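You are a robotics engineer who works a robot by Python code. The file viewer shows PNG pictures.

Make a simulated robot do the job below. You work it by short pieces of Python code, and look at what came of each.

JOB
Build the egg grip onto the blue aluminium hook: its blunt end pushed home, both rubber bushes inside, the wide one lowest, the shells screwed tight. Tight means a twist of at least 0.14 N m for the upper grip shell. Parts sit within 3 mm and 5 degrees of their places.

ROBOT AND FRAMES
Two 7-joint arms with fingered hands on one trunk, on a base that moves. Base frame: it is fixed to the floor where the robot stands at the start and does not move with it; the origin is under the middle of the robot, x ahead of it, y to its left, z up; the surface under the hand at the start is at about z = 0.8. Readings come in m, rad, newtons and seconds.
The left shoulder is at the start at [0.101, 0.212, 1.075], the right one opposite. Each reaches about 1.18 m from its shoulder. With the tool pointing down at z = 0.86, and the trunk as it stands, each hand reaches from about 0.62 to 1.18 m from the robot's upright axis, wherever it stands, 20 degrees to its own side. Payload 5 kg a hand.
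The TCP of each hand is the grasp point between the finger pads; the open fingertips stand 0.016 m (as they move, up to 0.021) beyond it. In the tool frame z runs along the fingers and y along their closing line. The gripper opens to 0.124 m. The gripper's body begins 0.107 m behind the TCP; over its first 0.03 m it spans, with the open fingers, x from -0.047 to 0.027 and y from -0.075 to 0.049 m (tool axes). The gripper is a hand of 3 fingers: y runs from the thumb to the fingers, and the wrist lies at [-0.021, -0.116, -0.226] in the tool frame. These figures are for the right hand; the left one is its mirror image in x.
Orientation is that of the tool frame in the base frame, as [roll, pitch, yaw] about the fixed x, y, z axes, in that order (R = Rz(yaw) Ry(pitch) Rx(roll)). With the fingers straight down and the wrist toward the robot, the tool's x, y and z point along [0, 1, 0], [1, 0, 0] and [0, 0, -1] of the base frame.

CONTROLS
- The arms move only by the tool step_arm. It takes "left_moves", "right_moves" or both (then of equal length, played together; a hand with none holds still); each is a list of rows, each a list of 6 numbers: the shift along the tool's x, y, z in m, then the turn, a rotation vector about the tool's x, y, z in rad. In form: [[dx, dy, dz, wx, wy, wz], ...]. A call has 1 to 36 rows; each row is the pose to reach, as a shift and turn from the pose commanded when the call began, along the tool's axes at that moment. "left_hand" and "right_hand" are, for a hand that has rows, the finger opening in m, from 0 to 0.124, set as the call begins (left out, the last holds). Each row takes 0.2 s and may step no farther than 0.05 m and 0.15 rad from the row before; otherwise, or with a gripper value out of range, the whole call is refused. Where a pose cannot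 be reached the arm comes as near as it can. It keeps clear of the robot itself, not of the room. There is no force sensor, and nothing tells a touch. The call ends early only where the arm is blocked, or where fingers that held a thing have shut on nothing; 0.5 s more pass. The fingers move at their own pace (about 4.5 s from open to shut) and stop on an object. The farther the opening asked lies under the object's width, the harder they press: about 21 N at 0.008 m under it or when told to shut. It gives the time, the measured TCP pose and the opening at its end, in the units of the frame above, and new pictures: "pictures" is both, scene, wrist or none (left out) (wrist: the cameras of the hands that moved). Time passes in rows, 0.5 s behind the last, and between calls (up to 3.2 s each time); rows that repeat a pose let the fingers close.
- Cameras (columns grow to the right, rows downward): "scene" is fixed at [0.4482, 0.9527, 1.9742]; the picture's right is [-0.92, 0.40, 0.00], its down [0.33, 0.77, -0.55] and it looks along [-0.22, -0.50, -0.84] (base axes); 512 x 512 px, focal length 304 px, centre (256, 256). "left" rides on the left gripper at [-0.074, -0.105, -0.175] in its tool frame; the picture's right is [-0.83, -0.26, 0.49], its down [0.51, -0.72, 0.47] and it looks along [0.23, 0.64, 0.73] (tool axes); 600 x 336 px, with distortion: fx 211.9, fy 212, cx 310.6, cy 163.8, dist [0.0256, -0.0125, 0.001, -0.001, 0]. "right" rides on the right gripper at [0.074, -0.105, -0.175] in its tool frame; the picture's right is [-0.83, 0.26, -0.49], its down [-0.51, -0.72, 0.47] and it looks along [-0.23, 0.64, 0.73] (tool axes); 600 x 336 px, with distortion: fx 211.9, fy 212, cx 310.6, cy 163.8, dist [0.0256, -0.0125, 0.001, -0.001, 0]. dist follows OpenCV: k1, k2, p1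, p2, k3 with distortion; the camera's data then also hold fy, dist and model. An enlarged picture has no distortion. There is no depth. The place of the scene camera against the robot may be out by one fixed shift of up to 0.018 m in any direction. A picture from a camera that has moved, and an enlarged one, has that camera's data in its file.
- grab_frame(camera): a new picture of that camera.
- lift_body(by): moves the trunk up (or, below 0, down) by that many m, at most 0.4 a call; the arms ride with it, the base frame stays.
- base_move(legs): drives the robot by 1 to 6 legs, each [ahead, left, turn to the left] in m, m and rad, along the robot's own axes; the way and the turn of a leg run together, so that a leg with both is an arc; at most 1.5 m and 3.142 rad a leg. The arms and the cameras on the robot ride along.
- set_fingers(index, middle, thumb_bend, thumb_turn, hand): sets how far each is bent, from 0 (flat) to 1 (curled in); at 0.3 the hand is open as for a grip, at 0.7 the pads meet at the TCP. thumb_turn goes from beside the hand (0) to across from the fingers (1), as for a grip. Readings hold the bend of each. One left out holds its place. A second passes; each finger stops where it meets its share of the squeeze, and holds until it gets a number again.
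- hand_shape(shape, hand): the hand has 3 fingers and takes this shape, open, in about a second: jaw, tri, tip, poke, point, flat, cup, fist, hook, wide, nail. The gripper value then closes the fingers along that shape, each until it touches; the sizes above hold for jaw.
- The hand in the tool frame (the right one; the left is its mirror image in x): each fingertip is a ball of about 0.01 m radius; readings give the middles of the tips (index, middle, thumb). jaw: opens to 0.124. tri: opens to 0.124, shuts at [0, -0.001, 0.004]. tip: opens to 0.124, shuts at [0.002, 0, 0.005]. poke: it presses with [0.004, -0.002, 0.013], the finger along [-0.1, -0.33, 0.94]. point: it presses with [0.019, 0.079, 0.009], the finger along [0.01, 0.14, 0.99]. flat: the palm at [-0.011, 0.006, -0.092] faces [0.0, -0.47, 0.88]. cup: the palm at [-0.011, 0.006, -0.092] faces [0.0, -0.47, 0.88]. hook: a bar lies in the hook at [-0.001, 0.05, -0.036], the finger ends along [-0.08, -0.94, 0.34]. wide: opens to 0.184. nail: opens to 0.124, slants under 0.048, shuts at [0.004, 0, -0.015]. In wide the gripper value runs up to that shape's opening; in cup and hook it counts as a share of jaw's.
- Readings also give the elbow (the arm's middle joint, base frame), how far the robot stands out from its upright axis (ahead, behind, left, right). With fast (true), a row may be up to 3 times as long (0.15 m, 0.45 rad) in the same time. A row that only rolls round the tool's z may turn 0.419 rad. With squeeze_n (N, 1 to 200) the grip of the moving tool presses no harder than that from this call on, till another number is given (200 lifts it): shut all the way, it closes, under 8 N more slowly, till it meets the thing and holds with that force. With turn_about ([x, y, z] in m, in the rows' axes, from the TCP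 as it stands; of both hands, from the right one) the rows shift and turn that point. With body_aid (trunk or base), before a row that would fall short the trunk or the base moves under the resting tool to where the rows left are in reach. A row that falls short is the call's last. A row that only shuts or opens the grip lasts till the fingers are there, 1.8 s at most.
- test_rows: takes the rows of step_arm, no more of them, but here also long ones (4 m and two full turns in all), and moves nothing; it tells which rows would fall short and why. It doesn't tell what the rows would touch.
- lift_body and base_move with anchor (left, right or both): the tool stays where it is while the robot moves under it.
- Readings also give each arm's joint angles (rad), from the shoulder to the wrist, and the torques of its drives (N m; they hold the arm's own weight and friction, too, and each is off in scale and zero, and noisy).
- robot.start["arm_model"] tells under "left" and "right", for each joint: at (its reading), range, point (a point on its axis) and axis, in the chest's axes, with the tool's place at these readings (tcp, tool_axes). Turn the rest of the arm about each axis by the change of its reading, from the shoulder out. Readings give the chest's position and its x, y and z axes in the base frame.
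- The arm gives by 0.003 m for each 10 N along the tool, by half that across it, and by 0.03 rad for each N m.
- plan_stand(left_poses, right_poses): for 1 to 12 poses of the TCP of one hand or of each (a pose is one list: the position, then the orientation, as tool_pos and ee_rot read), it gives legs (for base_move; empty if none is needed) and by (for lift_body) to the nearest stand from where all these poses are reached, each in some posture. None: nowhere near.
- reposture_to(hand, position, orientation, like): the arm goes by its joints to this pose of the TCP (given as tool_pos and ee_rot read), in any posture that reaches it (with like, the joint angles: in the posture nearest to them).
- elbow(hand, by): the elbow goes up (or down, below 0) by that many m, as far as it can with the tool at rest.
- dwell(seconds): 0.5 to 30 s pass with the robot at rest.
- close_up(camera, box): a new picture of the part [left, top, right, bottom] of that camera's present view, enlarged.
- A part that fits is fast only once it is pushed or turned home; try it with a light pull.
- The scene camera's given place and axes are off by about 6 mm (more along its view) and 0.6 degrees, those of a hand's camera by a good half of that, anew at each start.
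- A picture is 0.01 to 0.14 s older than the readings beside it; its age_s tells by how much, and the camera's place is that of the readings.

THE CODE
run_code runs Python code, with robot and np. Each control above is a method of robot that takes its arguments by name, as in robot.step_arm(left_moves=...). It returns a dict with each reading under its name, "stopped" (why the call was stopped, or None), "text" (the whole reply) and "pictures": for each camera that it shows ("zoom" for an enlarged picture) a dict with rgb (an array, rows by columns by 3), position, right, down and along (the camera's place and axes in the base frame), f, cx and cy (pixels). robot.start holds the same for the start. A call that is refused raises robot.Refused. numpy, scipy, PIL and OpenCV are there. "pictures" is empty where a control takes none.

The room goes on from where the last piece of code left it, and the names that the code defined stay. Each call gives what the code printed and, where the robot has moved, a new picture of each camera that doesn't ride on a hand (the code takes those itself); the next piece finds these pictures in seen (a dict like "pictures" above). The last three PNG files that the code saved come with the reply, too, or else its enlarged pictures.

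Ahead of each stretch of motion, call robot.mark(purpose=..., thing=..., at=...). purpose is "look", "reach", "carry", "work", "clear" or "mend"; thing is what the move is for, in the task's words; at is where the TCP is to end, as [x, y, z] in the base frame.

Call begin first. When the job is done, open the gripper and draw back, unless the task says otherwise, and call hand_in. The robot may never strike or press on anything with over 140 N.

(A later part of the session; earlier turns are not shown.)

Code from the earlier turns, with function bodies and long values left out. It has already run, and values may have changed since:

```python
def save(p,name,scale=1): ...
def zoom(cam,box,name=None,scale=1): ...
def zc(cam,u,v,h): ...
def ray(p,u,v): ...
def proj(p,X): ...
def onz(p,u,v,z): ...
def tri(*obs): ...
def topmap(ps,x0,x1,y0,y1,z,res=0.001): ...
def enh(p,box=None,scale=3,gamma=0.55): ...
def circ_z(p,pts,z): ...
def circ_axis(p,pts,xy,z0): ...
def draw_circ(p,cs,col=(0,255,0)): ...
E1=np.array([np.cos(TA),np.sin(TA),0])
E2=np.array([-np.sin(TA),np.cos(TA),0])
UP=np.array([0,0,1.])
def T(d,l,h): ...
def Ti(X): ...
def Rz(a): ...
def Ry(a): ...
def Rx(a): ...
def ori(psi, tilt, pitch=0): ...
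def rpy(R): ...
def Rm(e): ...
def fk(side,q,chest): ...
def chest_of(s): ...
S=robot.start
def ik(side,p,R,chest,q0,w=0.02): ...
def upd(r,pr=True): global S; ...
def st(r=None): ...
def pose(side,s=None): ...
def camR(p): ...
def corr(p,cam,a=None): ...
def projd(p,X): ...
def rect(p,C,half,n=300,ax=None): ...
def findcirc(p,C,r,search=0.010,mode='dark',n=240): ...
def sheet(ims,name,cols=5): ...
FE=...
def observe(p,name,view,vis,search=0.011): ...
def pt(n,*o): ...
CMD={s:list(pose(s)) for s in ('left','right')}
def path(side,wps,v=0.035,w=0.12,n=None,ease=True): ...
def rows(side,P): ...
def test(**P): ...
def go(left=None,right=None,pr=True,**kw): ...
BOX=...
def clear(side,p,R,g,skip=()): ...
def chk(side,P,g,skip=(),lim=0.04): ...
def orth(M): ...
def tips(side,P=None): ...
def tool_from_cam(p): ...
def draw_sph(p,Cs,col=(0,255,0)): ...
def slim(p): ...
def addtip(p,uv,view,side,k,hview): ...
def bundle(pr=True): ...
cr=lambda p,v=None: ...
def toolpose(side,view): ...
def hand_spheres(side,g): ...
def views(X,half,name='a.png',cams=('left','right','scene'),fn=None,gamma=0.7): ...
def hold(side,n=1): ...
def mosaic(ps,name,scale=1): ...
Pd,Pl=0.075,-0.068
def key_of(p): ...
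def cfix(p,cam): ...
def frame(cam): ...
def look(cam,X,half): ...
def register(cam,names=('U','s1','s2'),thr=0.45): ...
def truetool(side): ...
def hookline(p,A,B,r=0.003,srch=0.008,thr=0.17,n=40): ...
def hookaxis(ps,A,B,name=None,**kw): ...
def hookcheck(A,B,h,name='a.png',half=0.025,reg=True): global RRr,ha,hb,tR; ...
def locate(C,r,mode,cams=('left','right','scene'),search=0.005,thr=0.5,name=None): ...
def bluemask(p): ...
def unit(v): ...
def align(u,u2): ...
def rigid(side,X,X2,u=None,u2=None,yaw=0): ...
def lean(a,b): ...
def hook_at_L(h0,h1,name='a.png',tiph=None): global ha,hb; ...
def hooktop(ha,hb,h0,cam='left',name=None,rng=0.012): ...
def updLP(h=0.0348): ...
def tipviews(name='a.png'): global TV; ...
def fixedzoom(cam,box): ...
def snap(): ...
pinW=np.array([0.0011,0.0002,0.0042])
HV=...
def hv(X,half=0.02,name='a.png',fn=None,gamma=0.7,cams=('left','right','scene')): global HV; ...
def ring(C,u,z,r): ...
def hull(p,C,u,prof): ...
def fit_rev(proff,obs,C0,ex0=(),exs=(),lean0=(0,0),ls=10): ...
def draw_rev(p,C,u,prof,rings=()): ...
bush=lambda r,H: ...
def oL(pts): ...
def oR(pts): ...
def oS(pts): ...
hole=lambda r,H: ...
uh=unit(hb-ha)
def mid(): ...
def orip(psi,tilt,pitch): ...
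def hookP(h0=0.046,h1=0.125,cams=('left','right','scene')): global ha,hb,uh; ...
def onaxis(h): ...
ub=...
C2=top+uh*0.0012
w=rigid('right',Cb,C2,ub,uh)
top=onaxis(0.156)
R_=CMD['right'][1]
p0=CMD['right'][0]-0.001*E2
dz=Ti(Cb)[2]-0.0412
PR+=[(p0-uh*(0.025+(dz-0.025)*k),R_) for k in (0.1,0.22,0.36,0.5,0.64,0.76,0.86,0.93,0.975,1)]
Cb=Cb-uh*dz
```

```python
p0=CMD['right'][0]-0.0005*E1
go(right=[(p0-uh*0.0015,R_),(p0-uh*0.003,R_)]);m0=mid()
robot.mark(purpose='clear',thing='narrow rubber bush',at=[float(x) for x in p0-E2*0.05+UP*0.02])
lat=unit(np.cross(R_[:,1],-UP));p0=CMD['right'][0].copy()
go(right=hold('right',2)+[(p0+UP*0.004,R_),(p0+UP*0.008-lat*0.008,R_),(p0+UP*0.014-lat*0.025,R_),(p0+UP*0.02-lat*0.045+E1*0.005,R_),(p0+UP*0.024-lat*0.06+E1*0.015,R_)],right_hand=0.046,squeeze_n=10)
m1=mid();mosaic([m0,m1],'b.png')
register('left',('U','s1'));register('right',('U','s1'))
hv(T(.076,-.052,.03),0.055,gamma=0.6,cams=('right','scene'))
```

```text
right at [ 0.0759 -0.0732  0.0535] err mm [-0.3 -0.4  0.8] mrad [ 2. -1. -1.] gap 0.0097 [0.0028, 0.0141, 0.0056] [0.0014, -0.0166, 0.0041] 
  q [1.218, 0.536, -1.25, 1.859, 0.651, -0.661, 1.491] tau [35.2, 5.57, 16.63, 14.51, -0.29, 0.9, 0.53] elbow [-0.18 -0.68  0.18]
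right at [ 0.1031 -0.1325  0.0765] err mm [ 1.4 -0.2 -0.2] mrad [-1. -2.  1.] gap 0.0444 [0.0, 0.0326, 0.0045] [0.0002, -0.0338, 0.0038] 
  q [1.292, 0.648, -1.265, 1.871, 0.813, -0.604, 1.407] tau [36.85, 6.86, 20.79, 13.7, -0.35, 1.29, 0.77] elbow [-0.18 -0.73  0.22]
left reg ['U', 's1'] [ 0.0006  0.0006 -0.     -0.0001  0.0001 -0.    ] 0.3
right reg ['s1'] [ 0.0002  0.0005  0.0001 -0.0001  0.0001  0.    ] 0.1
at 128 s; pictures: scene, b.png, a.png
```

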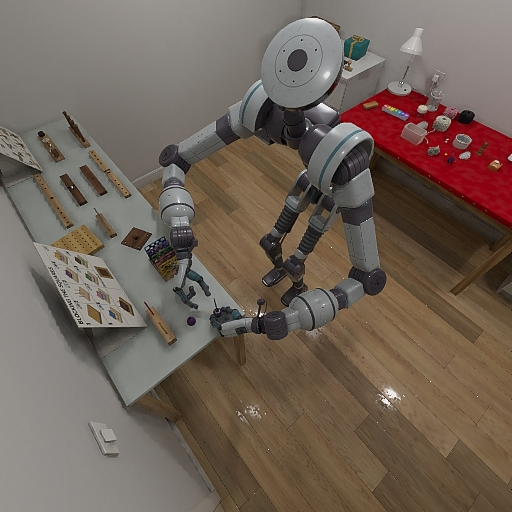

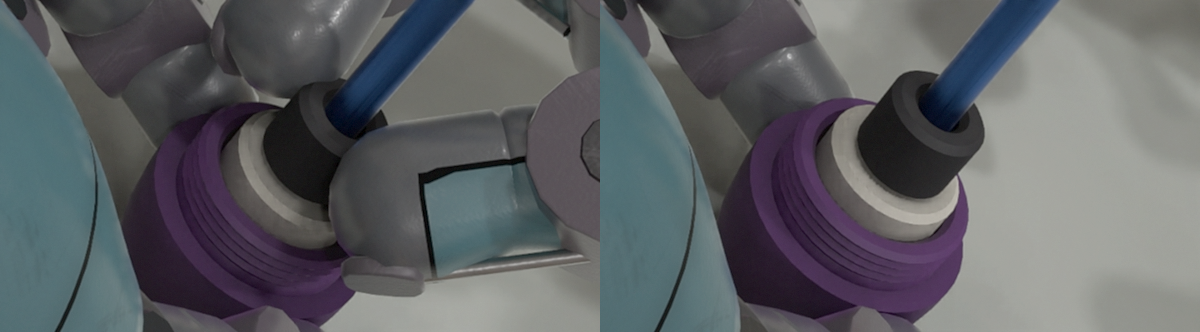

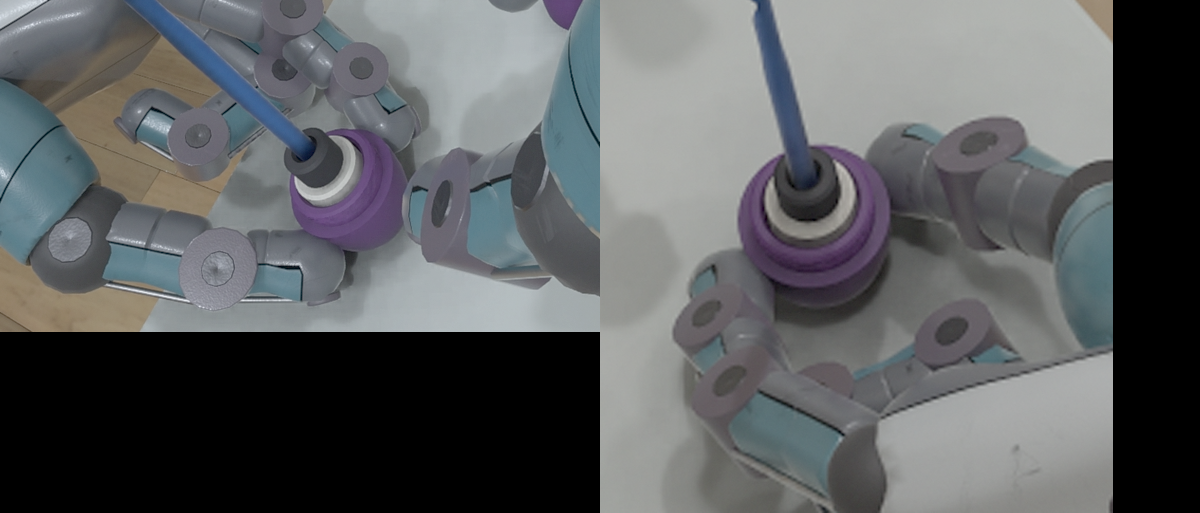

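```python
tL,RLr=truetool('left');print(tL-CMD['left'][0])
for n,(u1,u2) in dict(thIP=((217,268),(979,143)),idxDIP=((361,68),(707,314)),idxPIP=((293,8),(731,380)),midDIP=((198,136),(951,331)),thMCP=((68,238),(1096,192))).items():
    X,e=tri((HV['right'],*u1),(HV['scene'],*oS(u2)));print(n,RLr.T@(X-tL),Ti(X),np.round(e,4))
print(S['left_fingertips'],Ti(tips('left',(tL,RLr))))
def prims(side,yt):
    k=(yt-0.025)/0.015
    it=np.array([0.0018,yt,0.005]);idip=np.array([0.003,0.0372+0.012*k,-0.0095-0.002*k]);ipip=np.array([0.0055,0.0455+0.007*k,-0.033-0.003*k]);imcp=np.array([0.011,0.037,-0.08])
    tt=np.array([0.0003,-yt,0.0036]);tip_=np.array([0.0005,-0.0375-0.012*k,-0.0195-0.001*k]);tm=np.array([0.001,-0.048-0.007*k,-0.061-0.002*k]);tb=np.array([0.002,-0.043,-0.112])
    mt=np.array([-0.0128,-0.004,-0.062]);md=np.array([-0.0145,0.001,-0.045]);mp=np.array([-0.017,0.028,-0.037]);mm=np.array([-0.018,0.04,-0.08])
    X=np.array([1,0,0.]);P=[]
    for a,b,r in ((it,idip,0.009),(idip,ipip,0.0095),(ipip,imcp,0.012),(tt,tip_,0.0108),(tip_,tm,0.0115),(tm,tb,0.019),(mt,md,0.0095),(md,mp,0.01),(mp,mm,0.012),
                  (np.array([0.008,0.03,-0.092]),np.array([0.004,-0.06,-0.165]),0.022),(np.array([-0.022,0.03,-0.092]),np.array([-0.025,-0.06,-0.165]),0.022),(np.array([0.074,-0.11,-0.183]),np.array([0.078,-0.118,-0.192]),0.022),
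                  (np.array([-0.021,-0.095,-0.198]),np.array([-0.021,-0.1,-0.205]),0.047),(np.array([-0.021,-0.148,-0.268]),np.array([-0.021,-0.149,-0.27]),0.07)): P.append(('cap',a,b,r))
    for c,hw,r in ((idip,0.0105,0.0088),(ipip,0.0115,0.0098),(tip_,0.0125,0.0112),(md,0.0108,0.0092),(mp,0.012,0.0102)): P.append(('cyl',c-hw*X,c+hw*X,r))
    for t_,j_,r,sg in ((it,idip,0.009,1),(tt,tip_,0.0108,-1)):
        ax=unit(t_-j_);do=unit(np.cross(ax,X))*sg;n_=t_+ax*r*0.7+do*r*0.95;P.append(('cap',n_-0.004*X,n_+0.004*X,0.0012))
    if side=='left': P=[(k_,a*[-1,1,1],b*[-1,1,1],r) for k_,a,b,r in P]
    return P
def sdf(P,Q):
    out=[]
    for k_,a,b,r in P:
        L_=np.linalg.norm(b-a);u=(b-a)/L_;t=(Q-a)@u
        if k_=='cap': out.append(np.linalg.norm(Q-a-np.clip(t,0,L_)[:,None]*u,axis=1)-r)
        else:
            dr=np.linalg.norm(Q-a-t[:,None]*u,axis=1)-r;da=np.abs(t-L_/2)-L_/2;out.append(np.hypot(np.maximum(dr,0),np.maximum(da,0))+np.minimum(np.maximum(dr,da),0))
    return np.array(out)
_rng=np.random.default_rng(0)
def cloud(P,n=300):
    Q=[];I=[]
    for i,(k_,a,b,r) in enumerate(P):
        d=_rng.normal(size=(n,3));u=unit(b-a)
        if k_=='cyl': d-=np.outer(d@u,u)
        d/=np.linalg.norm(d,axis=1)[:,None];Q.append(a+np.clip(_rng.uniform(-0.4,1.4,n),0,1)[:,None]*(b-a)+r*d);I+=[i]*n
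    return np.vstack(Q),np.array(I)
NM='it im ip tt tp tb mt mm mp palm1 palm2 cam fl wr iDIP iPIP tIP mDIP mPIP inail tnail'.split()
def hh(pr,Rr,yt,PL_=None):
    tl,Rl=PL_ or (tL,RLr);Q,I=cloud(prims('right',yt));D=sdf(prims('left',0.025),(Q@Rr.T+pr-tl)@Rl);i,j=np.unravel_index(D.argmin(),D.shape);return '%d %s/%s'%(round(D.min()*1000),NM[I[j]],NM[i])
LPt=Ti(FE['LP'][0])
for tilt in (32,45):
  for h in (0.041,0.046):
    for yt in (0.0235,0.029):
        print(tilt,h,yt,' | '.join('%d: '%ps+hh(T(LPt[0],LPt[1],h)-ori(ps,tilt)@pinW,ori(ps,tilt),yt) for ps in (-45,-30,-15,0,15,30,45,60,75,90,105)))
for tilt in (32,45):
    for ps in (-45,-30,60,75,90,105): print(tilt,ps,end=' ');chk('right',[(T(LPt[0],LPt[1],.044)-ori(ps,tilt)@pinW,ori(ps,tilt))],0.038,skip=('blue','hand','table'))
```

```text
[ 0.0004 -0.0007 -0.0003]
thIP [-0.0122 -0.0374 -0.0216] [ 0.0387 -0.0522  0.0414] [0. 0.]
idxDIP [-0.012   0.0361 -0.012 ] [ 0.1122 -0.0604  0.0366] [0.0001 0.0001]
idxPIP [-0.0163  0.0437 -0.0421] [ 0.1198 -0.0365  0.0553] [0.0001 0.0001]
midDIP [ 0.003  -0.0039 -0.0522] [ 0.0721 -0.0181  0.0436] [0.0002 0.0002]
thMCP [-0.014  -0.0471 -0.0642] [ 0.0289 -0.0162  0.0642] [0.001 0.001]
[[-0.0007, 0.0262, 0.0054], [0.0117, -0.0035, -0.072], [0.0002, -0.024, 0.003]] [[ 0.1023 -0.0698  0.018 ]
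 [ 0.0725  0.0034  0.046 ]
 [ 0.0521 -0.0673  0.0184]]
32 0.041 0.0235 -45: -1 tt/tIP | -30: -4 tt/tIP | -15: -6 tnail/tt | 0: -4 tnail/tt | 15: -1 it/iDIP | 30: 0 iDIP/iPIP | 45: -4 iDIP/iPIP | 60: -2 iDIP/ip | 75: -2 iPIP/ip | 90: -6 mPIP/ip | 105: -6 mPIP/ip
32 0.041 0.029 -45: -5 tt/tIP | -30: -6 tt/tIP | -15: -8 tnail/tt | 0: -4 inail/iDIP | 15: -4 it/iDIP | 30: -2 it/iPIP | 45: -6 iDIP/ip | 60: -5 iDIP/ip | 75: -3 iPIP/ip | 90: -6 mPIP/ip | 105: -6 mPIP/ip
32 0.046 0.0235 -45: -1 tt/tIP | -30: -2 tt/tIP | -15: -2 tnail/tt | 0: -1 tnail/tIP | 15: 2 it/iDIP | 30: 3 it/iPIP | 45: -2 iDIP/iPIP | 60: 0 iDIP/ip | 75: 1 iPIP/ip | 90: -2 mPIP/ip | 105: -4 mPIP/ip
32 0.046 0.029 -45: -3 tt/tIP | -30: -5 tnail/tIP | -15: -5 tnail/tIP | 0: -2 inail/iDIP | 15: -1 inail/iDIP | 30: 1 it/iPIP | 45: -3 iDIP/iPIP | 60: -3 iDIP/ip | 75: 0 iPIP/ip | 90: -2 mPIP/ip | 105: -4 mPIP/ip
45 0.041 0.0235 -45: -4 tt/tIP | -30: -4 tt/tIP | -15: -5 tnail/tt | 0: -5 tnail/tt | 15: -1 it/iDIP | 30: -1 iDIP/iDIP | 45: -4 iDIP/im | 60: -3 iDIP/ip | 75: -7 iPIP/ip | 90: -12 mPIP/ip | 105: -11 mp/ip
45 0.041 0.029 -45: -5 tt/tIP | -30: -6 tt/tIP | -15: -9 tnail/tt | 0: -4 inail/iDIP | 15: -3 it/iDIP | 30: -2 im/iPIP | 45: -7 iDIP/ip | 60: -7 iDIP/ip | 75: -8 iPIP/ip | 90: -10 mPIP/ip | 105: -11 mPIP/ip
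45 0.046 0.0235 -45: -1 tt/tIP | -30: -2 tt/tIP | -15: -1 tnail/tt | 0: -1 tnail/tIP | 15: 2 it/iDIP | 30: 2 iDIP/iPIP | 45: -3 iDIP/iPIP | 60: -2 iDIP/ip | 75: -3 iPIP/ip | 90: -10 mPIP/ip | 105: -11 mPIP/ip
45 0.046 0.029 -45: -2 tt/tIP | -30: -4 tt/tIP | -15: -6 tnail/tIP | 0: -2 inail/iDIP | 15: -1 it/iDIP | 30: 0 it/iPIP | 45: -5 iDIP/iPIP | 60: -5 iDIP/ip | 75: -4 iPIP/ip | 90: -10 mPIP/ip | 105: -11 mPIP/ip
32 -45 clearance {'hand': (-7, 0)}
32 -30 clearance {'hand': (-8, 0)}
32 60 clearance {'hand': (-7, 0)}
32 75 clearance {'hand': (-7, 0)}
32 90 clearance {'red': (30, 0), 'hand': (-10, 0)}
32 105 clearance {'gold': (17, 0), 'red': (36, 0), 'hand': (-12, 0)}
45 -45 clearance {'hand': (-8, 0)}
45 -30 clearance {'hand': (-9, 0)}
45 60 clearance {'squares': (38, 0), 'U': (37, 0), 'hand': (-10, 0)}
45 75 clearance {'red': (-1, 0), 'hand': (-11, 0)}
45 90 clearance {'gold': (7, 0), 'red': (-21, 0), 'hand': (-17, 0)}
45 105 clearance {'gold': (-31, 0), 'red': (14, 0), 'hand': (-20, 0)}
at 128 s; pictures: none, as the robot has not moved
```

```python
_prims0=prims
def prims(side,yt):
    k=(yt-0.025)/0.015
    it=np.array([0.0015,yt,0.005]);idip=np.array([0.002,0.0358+0.013*k,-0.0115]);ipip=np.array([0.005,0.0435+0.007*k,-0.0415-0.001*k]);imcp=np.array([0.011,0.034,-0.088])
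    tt=np.array([0.0003,-yt,0.0036]);tip_=np.array([0.0,-0.038-0.012*k,-0.021]);tm=np.array([0.001,-0.0475-0.007*k,-0.064]);tb=np.array([0.002,-0.043,-0.112])
    mt=np.array([-0.0125,-0.004,-0.068]);md=np.array([-0.014,-0.002,-0.05]);mp=np.array([-0.017,0.025,-0.04]);mm=np.array([-0.018,0.04,-0.086])
    X=np.array([1,0,0.]);P=[]
    for a,b,r in ((it,idip,0.009),(idip,ipip,0.0095),(ipip,imcp,0.012),(tt,tip_,0.0108),(tip_,tm,0.0115),(tm,tb,0.019),(mt,md,0.0095),(md,mp,0.01),(mp,mm,0.012),
                  (np.array([0.008,0.03,-0.098]),np.array([0.004,-0.06,-0.165]),0.022),(np.array([-0.022,0.03,-0.098]),np.array([-0.025,-0.06,-0.165]),0.022),(np.array([0.074,-0.11,-0.183]),np.array([0.078,-0.118,-0.192]),0.022),
                  (np.array([-0.021,-0.095,-0.198]),np.array([-0.021,-0.1,-0.205]),0.047),(np.array([-0.021,-0.116,-0.226]),np.array([-0.021,-0.117,-0.227]),0.07)): P.append(('cap',a,b,r))
    for c,hw,r in ((idip,0.0105,0.0088),(ipip,0.0115,0.0098),(tip_,0.0125,0.0112),(md,0.0108,0.0092),(mp,0.012,0.0102)): P.append(('cyl',c-hw*X,c+hw*X,r))
    for t_,j_,r,sg in ((it,idip,0.009,1),(tt,tip_,0.0108,-1)):
        ax=unit(t_-j_);do=unit(np.cross(ax,X))*sg;n_=t_+ax*r*0.7+do*r*0.95;P.append(('cap',n_-0.004*X,n_+0.004*X,0.0012))
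    if side=='left': P=[(k_,a*[-1,1,1],b*[-1,1,1],r) for k_,a,b,r in P]
    return P
for tilt in (28,32):
  for h,yt in ((0.044,0.0245),(0.051,0.0228),(0.054,0.0215),(0.057,0.026)):
        print(tilt,h,yt,' | '.join('%d: '%ps+hh(T(LPt[0],LPt[1],h)-ori(ps,tilt)@pinW,ori(ps,tilt),yt) for ps in (-45,-30,-15,0,15,30,45,60,75,90,105)))
  R_=ori(0,tilt);Q=pinW+np.outer(np.linspace(0.02,0.115,50),R_.T@UP);D=sdf(prims('right',0.022),Q);print('hook clearance',D.min()-0.0027,NM[D.min(1).argmin()])
Ut=Ti(FE['U'][0])
for ps in (-15,0,15,25):
    R_=ori(ps,30);p_=T(Ut[0],Ut[1],0.0145)-R_@pinW;print(ps,hh(p_,R_,0.033),end=' ');chk('right',[(p_,R_)],0.046,skip=('U',))
eU=enh(look('left',T(Ut[0],Ut[1],0.015),0.022),[130,0,470,332],2,0.6)
dome=lambda r,H:[(z,r*np.sqrt(1-(z/H)**2)) for z in np.linspace(0,H*0.978,14)]
mosaic([draw_rev(eU,T(Ut[0],Ut[1],0.0003),UP,dome(0.018,0.0345))],'a.png')
```

```text
28 0.044 0.0245 -45: -2 tt/tIP | -30: -3 tt/tIP | -15: -4 tnail/tt | 0: -2 inail/iDIP | 15: -1 it/iDIP | 30: 1 it/iDIP | 45: 1 iDIP/iPIP | 60: -1 iDIP/iPIP | 75: 4 iDIP/ip | 90: 4 mPIP/ip | 105: 0 mPIP/ip
28 0.051 0.0228 -45: 3 tt/tIP | -30: 1 tnail/tIP | -15: 0 tnail/tIP | 0: 4 tnail/tIP | 15: 2 inail/iDIP | 30: 6 it/iDIP | 45: 6 iDIP/iPIP | 60: 3 iDIP/iPIP | 75: 7 iDIP/ip | 90: 10 mPIP/ip | 105: 5 mPIP/ip
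28 0.054 0.0215 -45: 5 tt/tIP | -30: 3 tnail/tIP | -15: 3 tnail/tIP | 0: 6 tnail/tIP | 15: 5 inail/iDIP | 30: 8 inail/iDIP | 45: 9 iDIP/iPIP | 60: 5 iDIP/iPIP | 75: 9 iDIP/ip | 90: 13 mPIP/ip | 105: 7 mPIP/ip
28 0.057 0.026 -45: 6 tt/tIP | -30: 1 tnail/tIP | -15: 5 tnail/tIP | 0: 9 tnail/tIP | 15: 6 inail/iDIP | 30: 8 inail/iDIP | 45: 8 it/iPIP | 60: 5 iDIP/iPIP | 75: 8 iDIP/ip | 90: 12 inail/mDIP | 105: 9 mPIP/ip
hook clearance 0.016013238047873773 tt
32 0.044 0.0245 -45: -1 tt/tIP | -30: -2 tt/tIP | -15: -4 tnail/tt | 0: -1 inail/iDIP | 15: -1 it/iDIP | 30: 1 it/iDIP | 45: 1 iDIP/iPIP | 60: -2 iDIP/iPIP | 75: 3 iDIP/ip | 90: 2 mPIP/ip | 105: -3 mPIP/ip
32 0.051 0.0228 -45: 2 tt/tIP | -30: 2 tnail/tIP | -15: 0 tnail/tIP | 0: 4 tnail/tIP | 15: 2 inail/iDIP | 30: 6 it/iDIP | 45: 6 iDIP/iPIP | 60: 2 iDIP/iPIP | 75: 6 iDIP/ip | 90: 8 mPIP/ip | 105: 2 mPIP/ip
32 0.054 0.0215 -45: 5 tt/tIP | -30: 3 tnail/tIP | -15: 3 tnail/tIP | 0: 6 tnail/tIP | 15: 5 inail/iDIP | 30: 9 inail/iDIP | 45: 8 iDIP/iPIP | 60: 5 iDIP/iPIP | 75: 8 iDIP/ip | 90: 10 mPIP/ip | 105: 4 mPIP/ip
32 0.057 0.026 -45: 5 tt/tIP | -30: 1 tnail/tIP | -15: 5 tnail/tIP | 0: 9 tnail/tIP | 15: 6 inail/iDIP | 30: 8 inail/iDIP | 45: 8 it/iPIP | 60: 5 iDIP/iPIP | 75: 7 iDIP/ip | 90: 12 iPIP/palm1 | 105: 6 mPIP/ip
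hook clearance 0.016139549068331847 tt
-15 32 tIP/iDIP clearance {'hrack': (29, 0), 'table': (3, 0), 'hand': (31, 0)}
0 40 tIP/inail clearance {'gold': (36, 0), 'hrack': (24, 0), 'table': (3, 0)}
15 46 tnail/inail clearance {'gold': (33, 0), 'hrack': (22, 0), 'table': (3, 0)}
25 52 tt/inail clearance {'gold': (30, 0), 'hrack': (22, 0), 'squares': (40, 0), 'table': (3, 0)}
at 128 s; pictures: a.png
```

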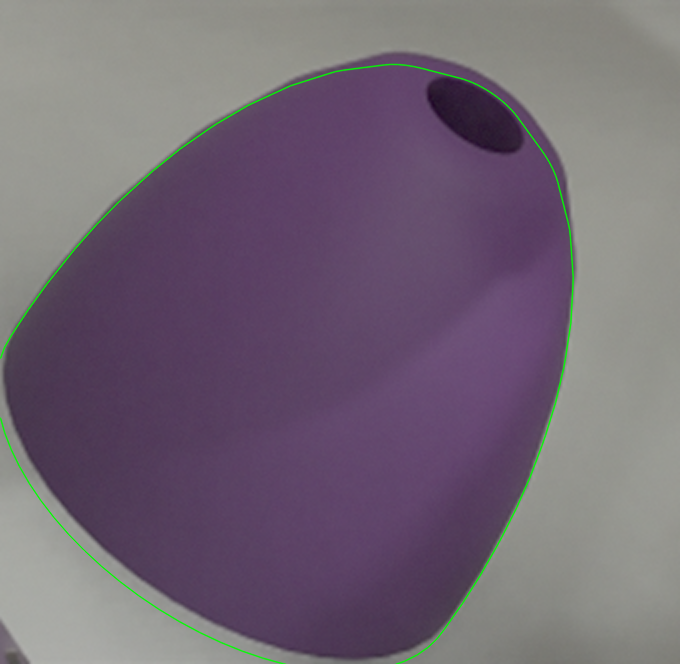

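```python
RU=orip(12,34,1.0);pinU=np.array([0.0008,0.0003,0.0042]);gU=T(Ut[0],Ut[1],0.0148)-RU@pinU
PR=path('right',[(gU+UP*0.04-E2*0.005,RU),(gU,RU)],v=0.014);chk('right',PR,0.046)
robot.mark(purpose='reach',thing='upper grip shell',at=[float(x) for x in gU])
go(right=PR,right_hand=0.046)
register('right',('U','s1','s2'));tR,RRr=truetool('right');print('true-cmd',tR-CMD['right'][0]);tp=tips('right',(tR,RRr));print(Ti(tp))
print('U in tool',RRr.T@(T(Ut[0],Ut[1],0.0148)-tR))
hv(T(Ut[0],Ut[1],0.018),0.04,fn=lambda p_:draw_sph(p_,[(tp[0],0.0088),(tp[2],0.0108)]))
```

```text
clearance {'gold': (33, 8), 'hrack': (20, 9), 'squares': (35, 0), 'U': (0, 9), 'table': (4, 9)}
right at [ 0.1772 -0.1147  0.018 ] err mm [-1.2  0.3  0.2] mrad [0. 1. 2.] gap 0.0444 [0.0, 0.0326, 0.0045] [0.0002, -0.0338, 0.0038] 
  q [1.412, 0.492, -1.368, 1.63, 0.78, -0.716, 1.239] tau [41.93, 4.51, 20.5, 12.45, -0.54, 0.87, 0.81] elbow [-0.13 -0.66  0.24]
right reg ['U', 's1'] [-0.0001 -0.0001  0.      0.      0.0001  0.0001] 0.1
true-cmd [-0.0003  0.0008  0.0007]
[[ 0.2095 -0.1051  0.0142]
 [ 0.184  -0.157   0.0584]
 [ 0.1446 -0.1192  0.0162]]
U in tool [-0.0003  0.0002  0.0043]
at 131 s; pictures: scene, a.png
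```

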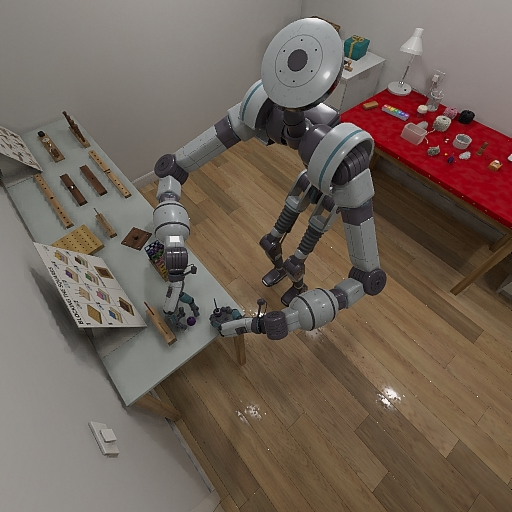

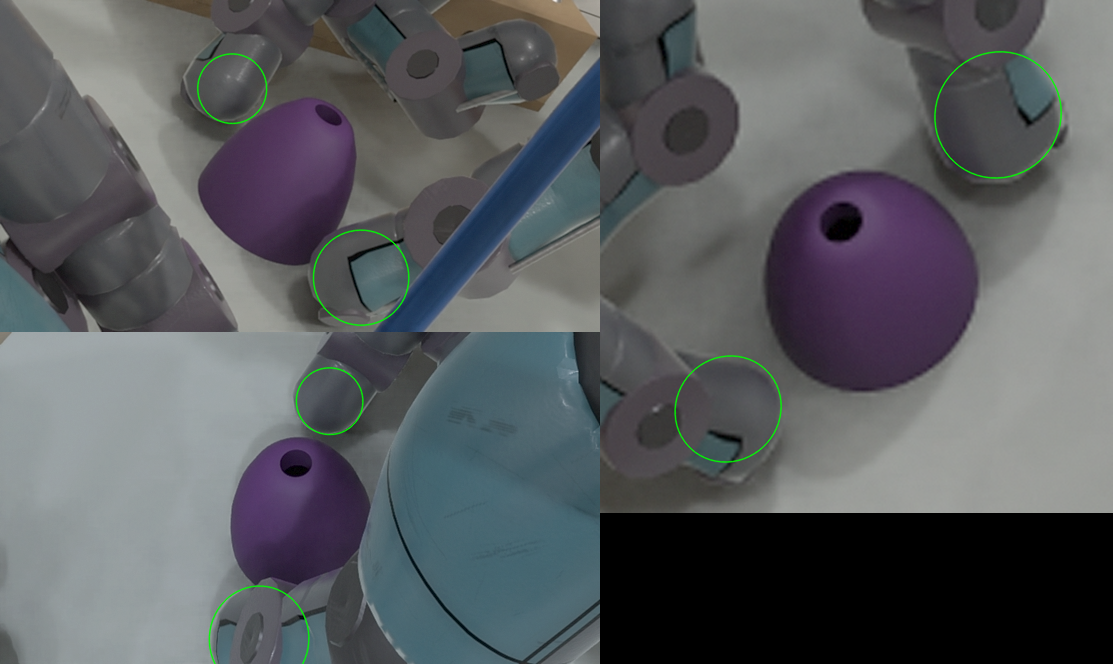

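```python
RU=orip(12,34,-0.3);lat=unit(np.cross(RU[:,1],-UP));gU=T(Ut[0],Ut[1],0.0143)-RU@pinU-lat*0.0011
go(right=[(gU,RU)]*8,right_hand=0.0,squeeze_n=5)
uu,vv,_=projd(frame('right'),T(Ut[0],Ut[1],0.02));BXR=[round(uu-40),round(vv-22),round(uu+40),round(vv+22)]
w0=enh(fixedzoom('right',BXR),None,1,0.6)
robot.mark(purpose='carry',thing='upper grip shell',at=[float(x) for x in T(Pd,Pl,0.05)])
go(right=path('right',[(gU+UP*0.014,RU)],v=0.004))
w1=enh(fixedzoom('right',BXR),None,1,0.6);mosaic([w0,w1],'a.png')
hv(T(Ut[0],Ut[1],0.03),0.035,'b.png',cams=('left',),gamma=0.6)
```

```text
right at [ 0.1762 -0.1168  0.0181] err mm [-2.1 -1.1  0.8] mrad [-1. -1.  1.] gap 0.0289 [0.0022, 0.0223, 0.0046] [0.0017, -0.0261, 0.0032] 
  q [1.408, 0.499, -1.374, 1.642, 0.742, -0.702, 1.26] tau [41.37, 3.86, 20.54, 11.25, -0.71, 1.0, 0.77] elbow [-0.13 -0.66  0.24]
right at [ 0.1773 -0.1155  0.0319] err mm [-1.4  0.5  0.6] mrad [-1. -2.  2.] gap 0.0281 [0.0022, 0.0223, 0.0046] [-0.0002, -0.0261, 0.004] 
  q [1.421, 0.503, -1.365, 1.658, 0.752, -0.721, 1.26] tau [42.21, 5.05, 22.08, 11.59, -0.56, 1.28, 0.75] elbow [-0.12 -0.66  0.24]
at 134 s; pictures: scene, a.png, b.png
```

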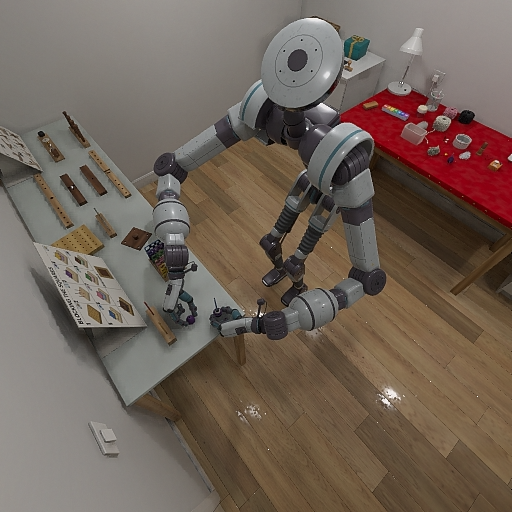

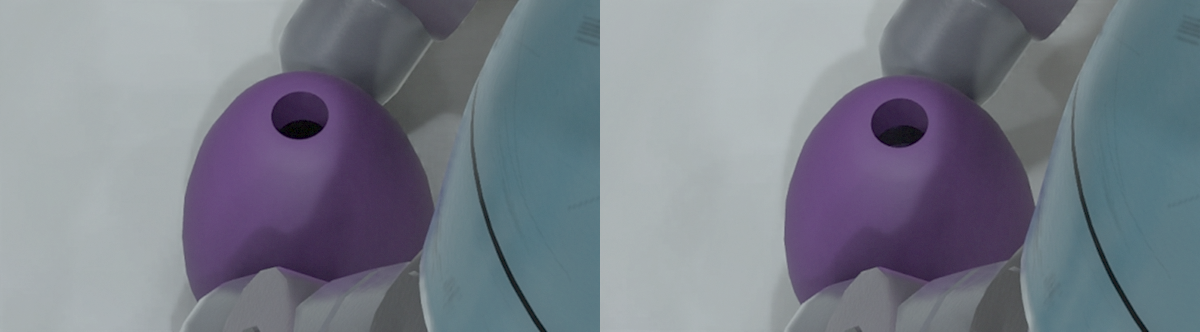

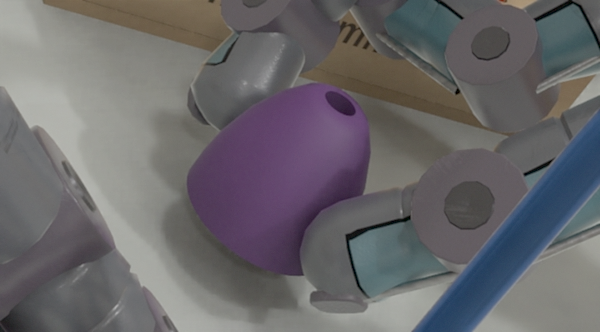

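```python
w1=enh(fixedzoom('right',BXR),[150,30,450,230],2,0.6)
go(right=path('right',[(gU+UP*0.03,RU)],v=0.004))
w2=enh(fixedzoom('right',BXR),[150,30,450,230],2,0.6);mosaic([w1,w2],'a.png')
register('left',('s1','s2'));hookP(h0=0.058,cams=('left','scene'))
```

```text
right at [ 0.1788 -0.1157  0.0482] err mm [0.1 0.7 0.9] mrad [-0. -2. -1.] gap 0.0285 [0.0022, 0.0223, 0.0046] [0.0023, -0.0264, 0.004] 
  q [1.433, 0.51, -1.354, 1.679, 0.766, -0.744, 1.262] tau [43.17, 4.8, 21.05, 11.51, -0.7, 1.2, 0.76] elbow [-0.12 -0.67  0.25]
left reg ['s1'] [ 0.0005  0.0005  0.0002 -0.0001  0.0001  0.    ] 0.2
left 35 0.0057; left 40 0.0057; scene 40 0.0054; scene 40 0.0054; axis [ 0.0766 -0.0681  0.058 ] [ 0.0761 -0.0682  0.125 ] lean deg d,l [-0.43 -0.1 ] rms mm 0.03
at 135 s; pictures: scene, a.png
```

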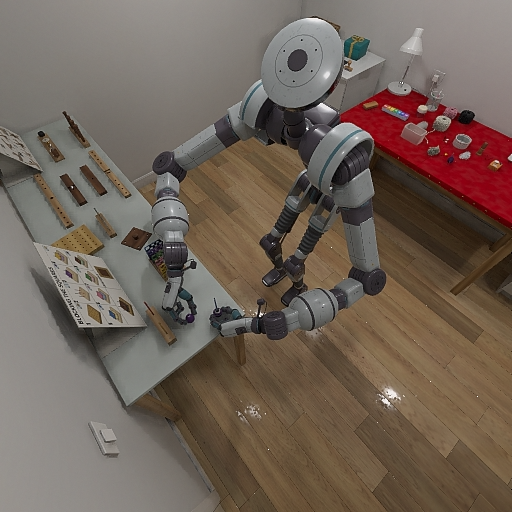

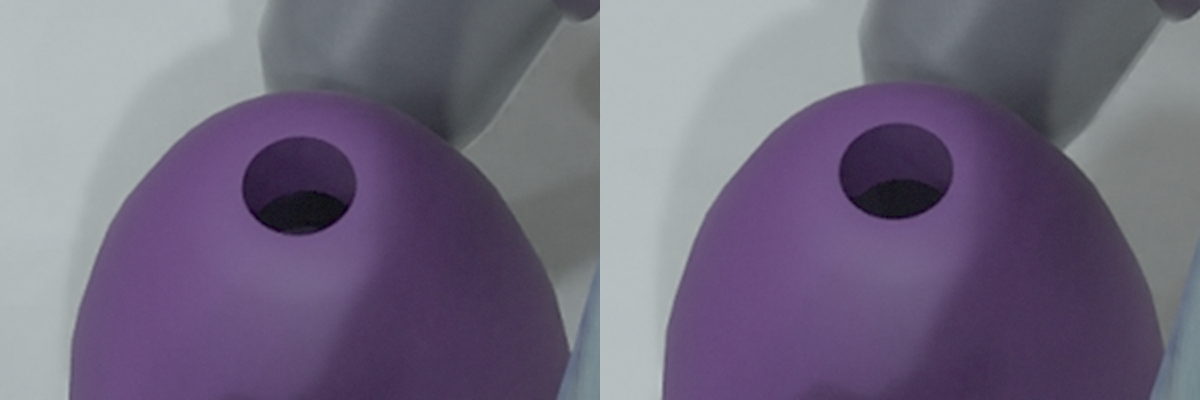

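```python
top=onaxis(0.156);Cu=T(Ut[0],Ut[1],0.0013)+UP*0.03
w1_=rigid('right',Cu,top+UP*0.012,yaw=10);w2_=rigid('right',Cu,top-UP*0.014,yaw=10);p0=CMD['right'][0].copy()
PR=path('right',[(p0+UP*0.10-E1*0.015,RU),(w1_[0]+UP*0.012+E1*0.035-E2*0.018,w1_[1]),w1_,w2_],v=0.014);chk('right',PR,0.032,skip=('U',))
print([ (round(float(np.linalg.norm((p_-w1_[0])[:2])),3),round(float(p_[2]-w1_[0][2]+0.012),3)) for p_,_ in PR])
go(right=PR);BOX.pop('U')
register('left',('s1','s2'));hookP(h0=0.058,cams=('left','scene'));top=onaxis(0.156)
hv(top+UP*0.002,0.028,gamma=0.6)
w3=enh(fixedzoom('right',BXR),[150,30,450,230],2,0.6);mosaic([w2,w3],'b.png')
```

```text
clearance {'gold': (37, 0), 'blue': (11, 20)}
[(0.11, -0.117), (0.11, -0.108), (0.11, -0.097), (0.109, -0.086), (0.107, -0.074), (0.105, -0.061), (0.103, -0.049), (0.1, -0.037), (0.097, -0.025), (0.092, -0.014), (0.082, -0.001), (0.07, 0.01), (0.057, 0.019), (0.044, 0.024), (0.031, 0.023), (0.015, 0.02), (0.003, 0.016), (0.0, 0.011), (0.0, 0.003), (0.0, -0.006), (0.0, -0.014)]
right at [ 0.0775 -0.0719  0.158 ] err mm [ 0.2  0.4 -0. ] mrad [ 1.  4. -6.] gap 0.0277 [0.0022, 0.0223, 0.0046] [0.0014, -0.026, 0.0042] 
  q [1.543, 0.524, -1.349, 1.936, 0.881, -0.894, 1.272] tau [42.06, 4.32, 22.12, 10.19, -0.63, 1.16, 0.58] elbow [-0.1  -0.67  0.29]
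left reg ['s1'] [ 0.0005  0.0006  0.0002 -0.0002  0.0001  0.    ] 0.2
left 35 0.0057; left 40 0.0057; scene 27 0.0053; scene 27 0.0054; axis [ 0.0767 -0.0681  0.058 ] [ 0.0768 -0.0685  0.125 ] lean deg d,l [ 0.06 -0.27] rms mm 0.04
at 139 s; pictures: scene, a.png, b.png
```

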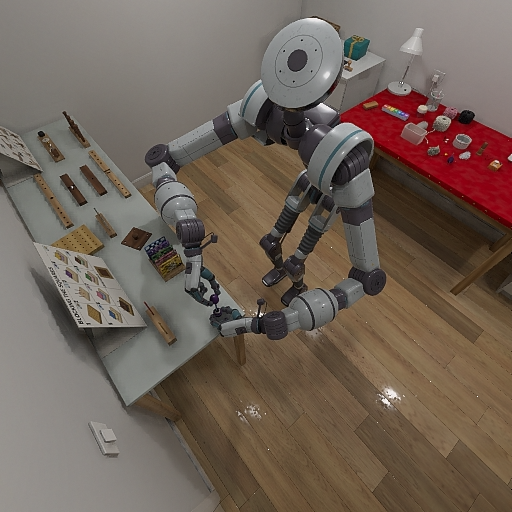

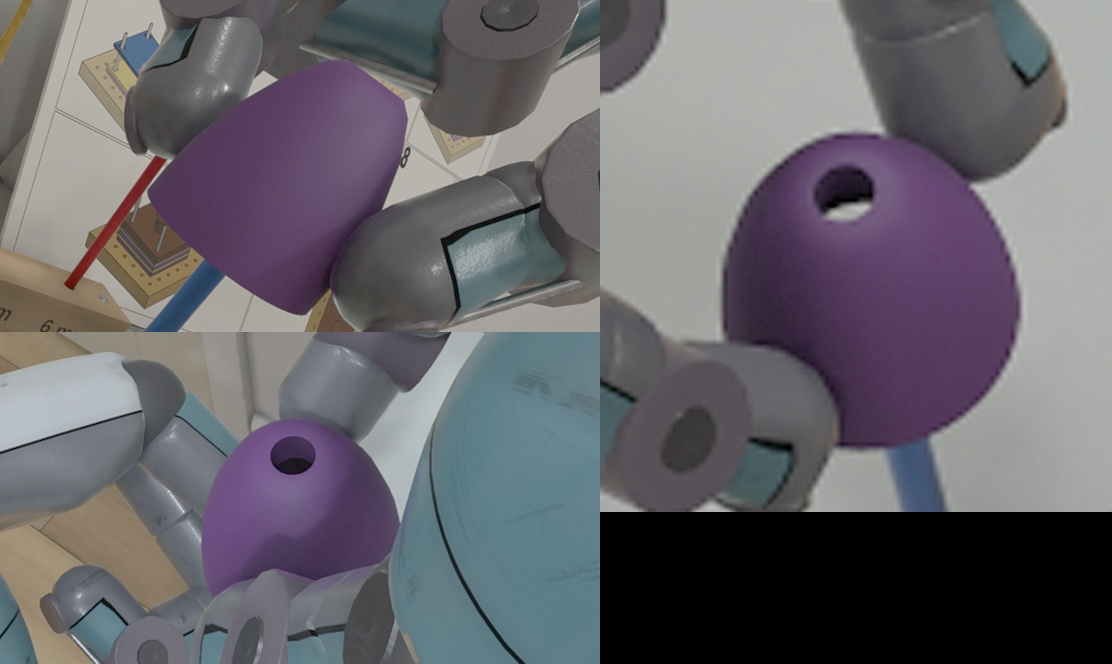

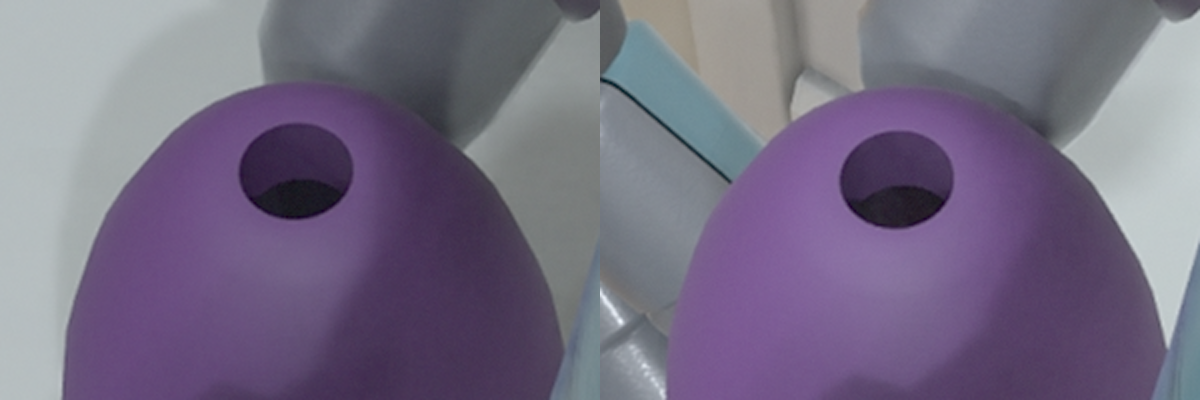

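```python
dome=lambda r,H,Ht:[(z,r*np.sqrt(1-(z/H)**2)) for z in np.linspace(0,Ht,14)]
uhole=lambda r,H,Ht:Ht
Cu,uU,exu=fit_rev(dome,[(HV['left'],'sil',oL([(148,193),(160,172),(250,94),(290,71),(325,60),(345,60),(375,80),(403,101),(407,125),(397,175),(322,296),(304,314),(280,311),(190,250),(155,215)])),
 (HV['scene'],'sil',oS([(723,290),(735,230),(770,173),(815,138),(855,131),(990,210),(1012,260),(1019,305),(1005,365),(970,413),(870,448),(725,335)])),(HV['scene'],uhole,oS((844,193)))],top-UP*0.014,(0.018,0.0352,0.033),(0.001,0.002,0.001))
mosaic([draw_sph(draw_rev(p_,Cu,uU,dome(*exu),[(exu[2],0.0036)]),[(top,0.0007)],(255,0,0)) for p_ in HV.values()],'a.png')
print(Ti(Cu+uU*0.026),Ti(top))
```

```text
base [ 0.0772 -0.0682  0.1406] lean [-1.86 -2.1 ] extra [0.0178 0.0347 0.0326] sd [0.12 0.16 0.18 0.34 0.49 0.08 0.33 0.21] rms 1.58
[ 0.0763 -0.0691  0.1666] [ 0.0768 -0.0686  0.156 ]
at 139 s; pictures: a.png
```

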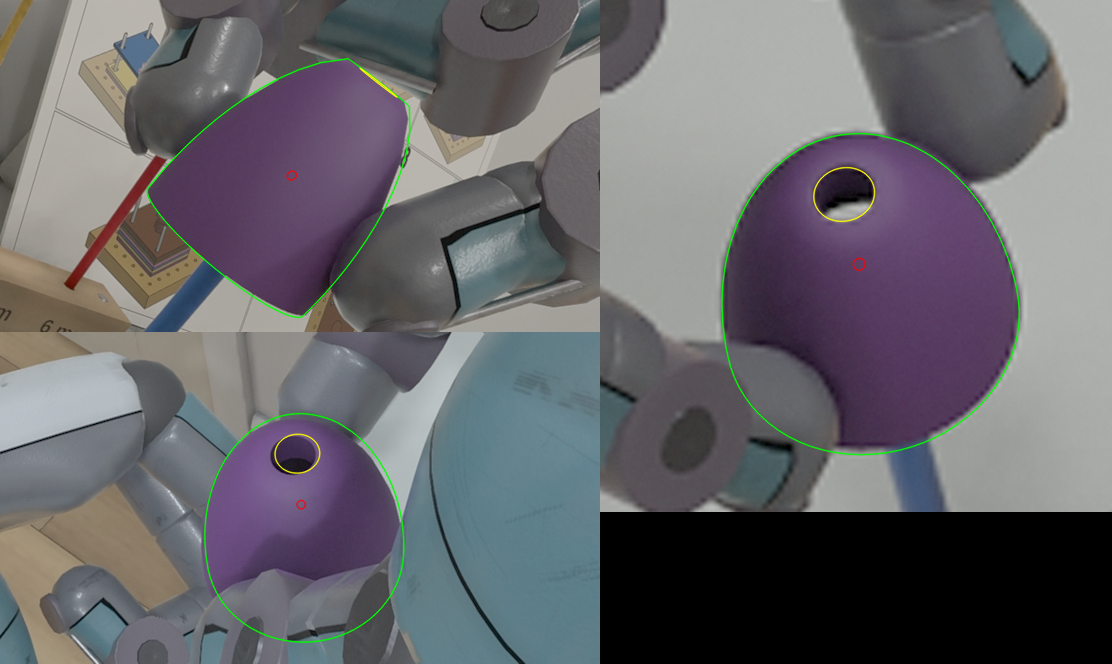

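```python
uU=lean(-1.5,-1.6)
w=rigid('right',Cu+uU*0.026,top+uh*0.001,uU,uh)
go(right=path('right',[(w[0]+UP*0.004,w[1]),w],n=4))
register('left',('s1','s2'));hookP(h0=0.058,h1=0.12,cams=('left','scene'));top=onaxis(0.156);Cu=top-uh*0.025
hv(top-UP*0.008,0.025,gamma=0.6,cams=('left','scene'),fn=lambda p_:draw_sph(draw_rev(p_,Cu,uh,dome(*exu),[(exu[2],0.0036)]),[(top,0.0007)],(255,0,0)))
```

```text
right at [ 0.0779 -0.0717  0.1488] err mm [0.6 0.5 0.3] mrad [ 4.  1. -3.] gap 0.0277 [0.0022, 0.0223, 0.0046] [0.0014, -0.026, 0.0042] 
  q [1.545, 0.513, -1.358, 1.918, 0.899, -0.911, 1.264] tau [40.27, 3.42, 22.31, 11.75, -0.65, 1.32, 0.9] elbow [-0.1  -0.67  0.29]
left reg ['s1'] [ 0.0005  0.0005  0.0002 -0.0001  0.0001  0.    ] 0.2
left 38 0.0057; left 40 0.0057; scene 23 0.0053; scene 23 0.0053; axis [ 0.0766 -0.0682  0.058 ] [ 0.0768 -0.0685  0.12  ] lean deg d,l [ 0.17 -0.32] rms mm 0.03
at 141 s; pictures: scene, a.png
```

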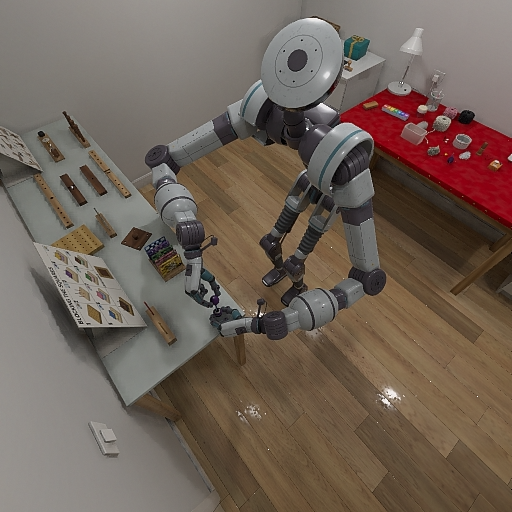

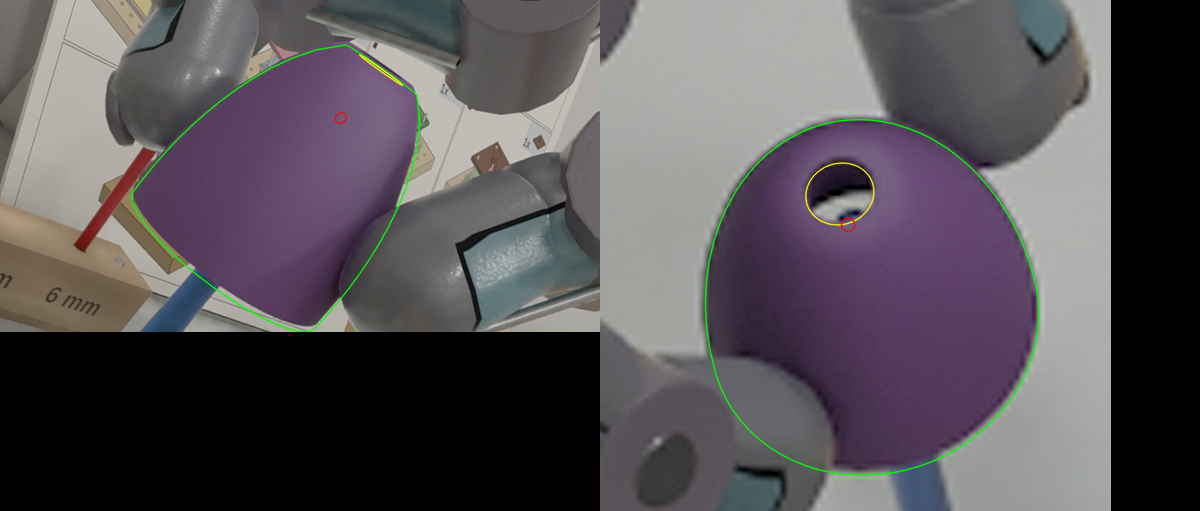

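```python
p0=CMD['right'][0].copy();R_=CMD['right'][1];Cu=Cu+uh*0.0005
go(right=[(p0-uh*k*0.0025,R_) for k in range(1,8)])
Cu=Cu-uh*0.0175
hv(Cu+UP*0.018,0.028,gamma=0.6,cams=('left','scene'),fn=lambda p_:draw_sph(draw_rev(p_,Cu,uh,dome(*exu),[(exu[2],0.0036)]),[(top,0.0007)],(255,0,0)))
```

```text
right at [ 0.0779 -0.0726  0.1304] err mm [ 0.9 -0.4 -0.6] mrad [ 4. -1. -2.] gap 0.0277 [0.0022, 0.0223, 0.0046] [0.0014, -0.026, 0.0042] 
  q [1.52, 0.511, -1.363, 1.906, 0.876, -0.894, 1.257] tau [40.57, 3.31, 22.86, 11.25, -0.68, 1.29, 0.89] elbow [-0.11 -0.66  0.28]
at 142 s; pictures: scene, a.png
```

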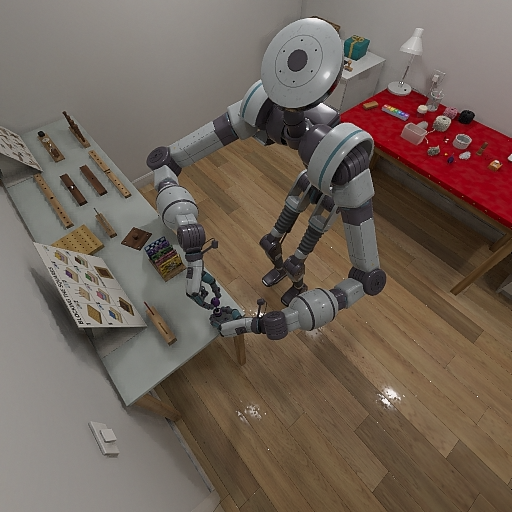

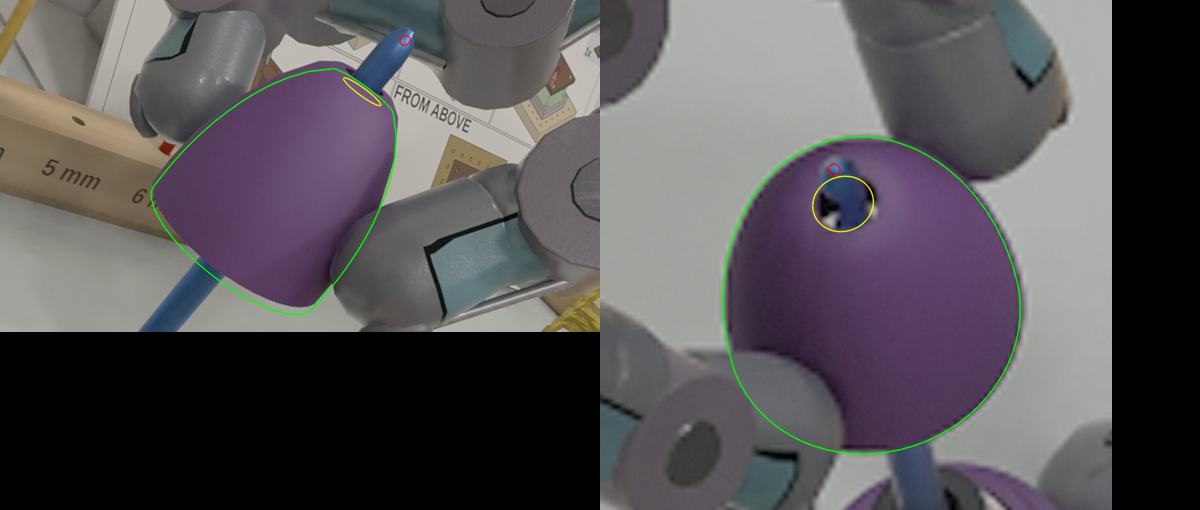

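```python
w=rigid('right',Cu,onaxis(0.0385),uh,uh,yaw=8)
PR=path('right',[w],v=0.007)
go(right=PR);Cu=onaxis(0.0385)
register('left',('s1','s2'));register('right',('s1','s2'));hookP(h0=0.075,h1=0.125,cams=('left','scene'));Cu=onaxis(0.0385)
def ovl(p_): return draw_circ(draw_rev(p_,Cu,uh,dome(*exu),[(exu[2],0.0036)]),[(*onaxis(0.0277),0.018)],(255,0,0))
hv(Cu+UP*0.008,0.03,gamma=0.55,fn=ovl)
```

```text
right at [ 0.0768 -0.07    0.0565] err mm [-1.   1.2  1. ] mrad [-0. -1. -0.] gap 0.0276 [0.0022, 0.0223, 0.0046] [0.0014, -0.026, 0.0042] 
  q [1.496, 0.496, -1.454, 1.777, 1.002, -0.723, 1.007] tau [41.76, 2.98, 21.66, 10.42, -0.29, 1.33, 0.91] elbow [-0.11 -0.66  0.27]
left reg ['s1'] [ 0.      0.0012  0.0004 -0.0003  0.     -0.    ] 0.6
right no marks
left 32 0.0058; left 30 0.0057; scene 38 0.0055; scene 38 0.0055; axis [ 0.0756 -0.0677  0.075 ] [ 0.0745 -0.0668  0.125 ] lean deg d,l [-1.2   0.99] rms mm 0.05
at 145 s; pictures: scene, a.png
```

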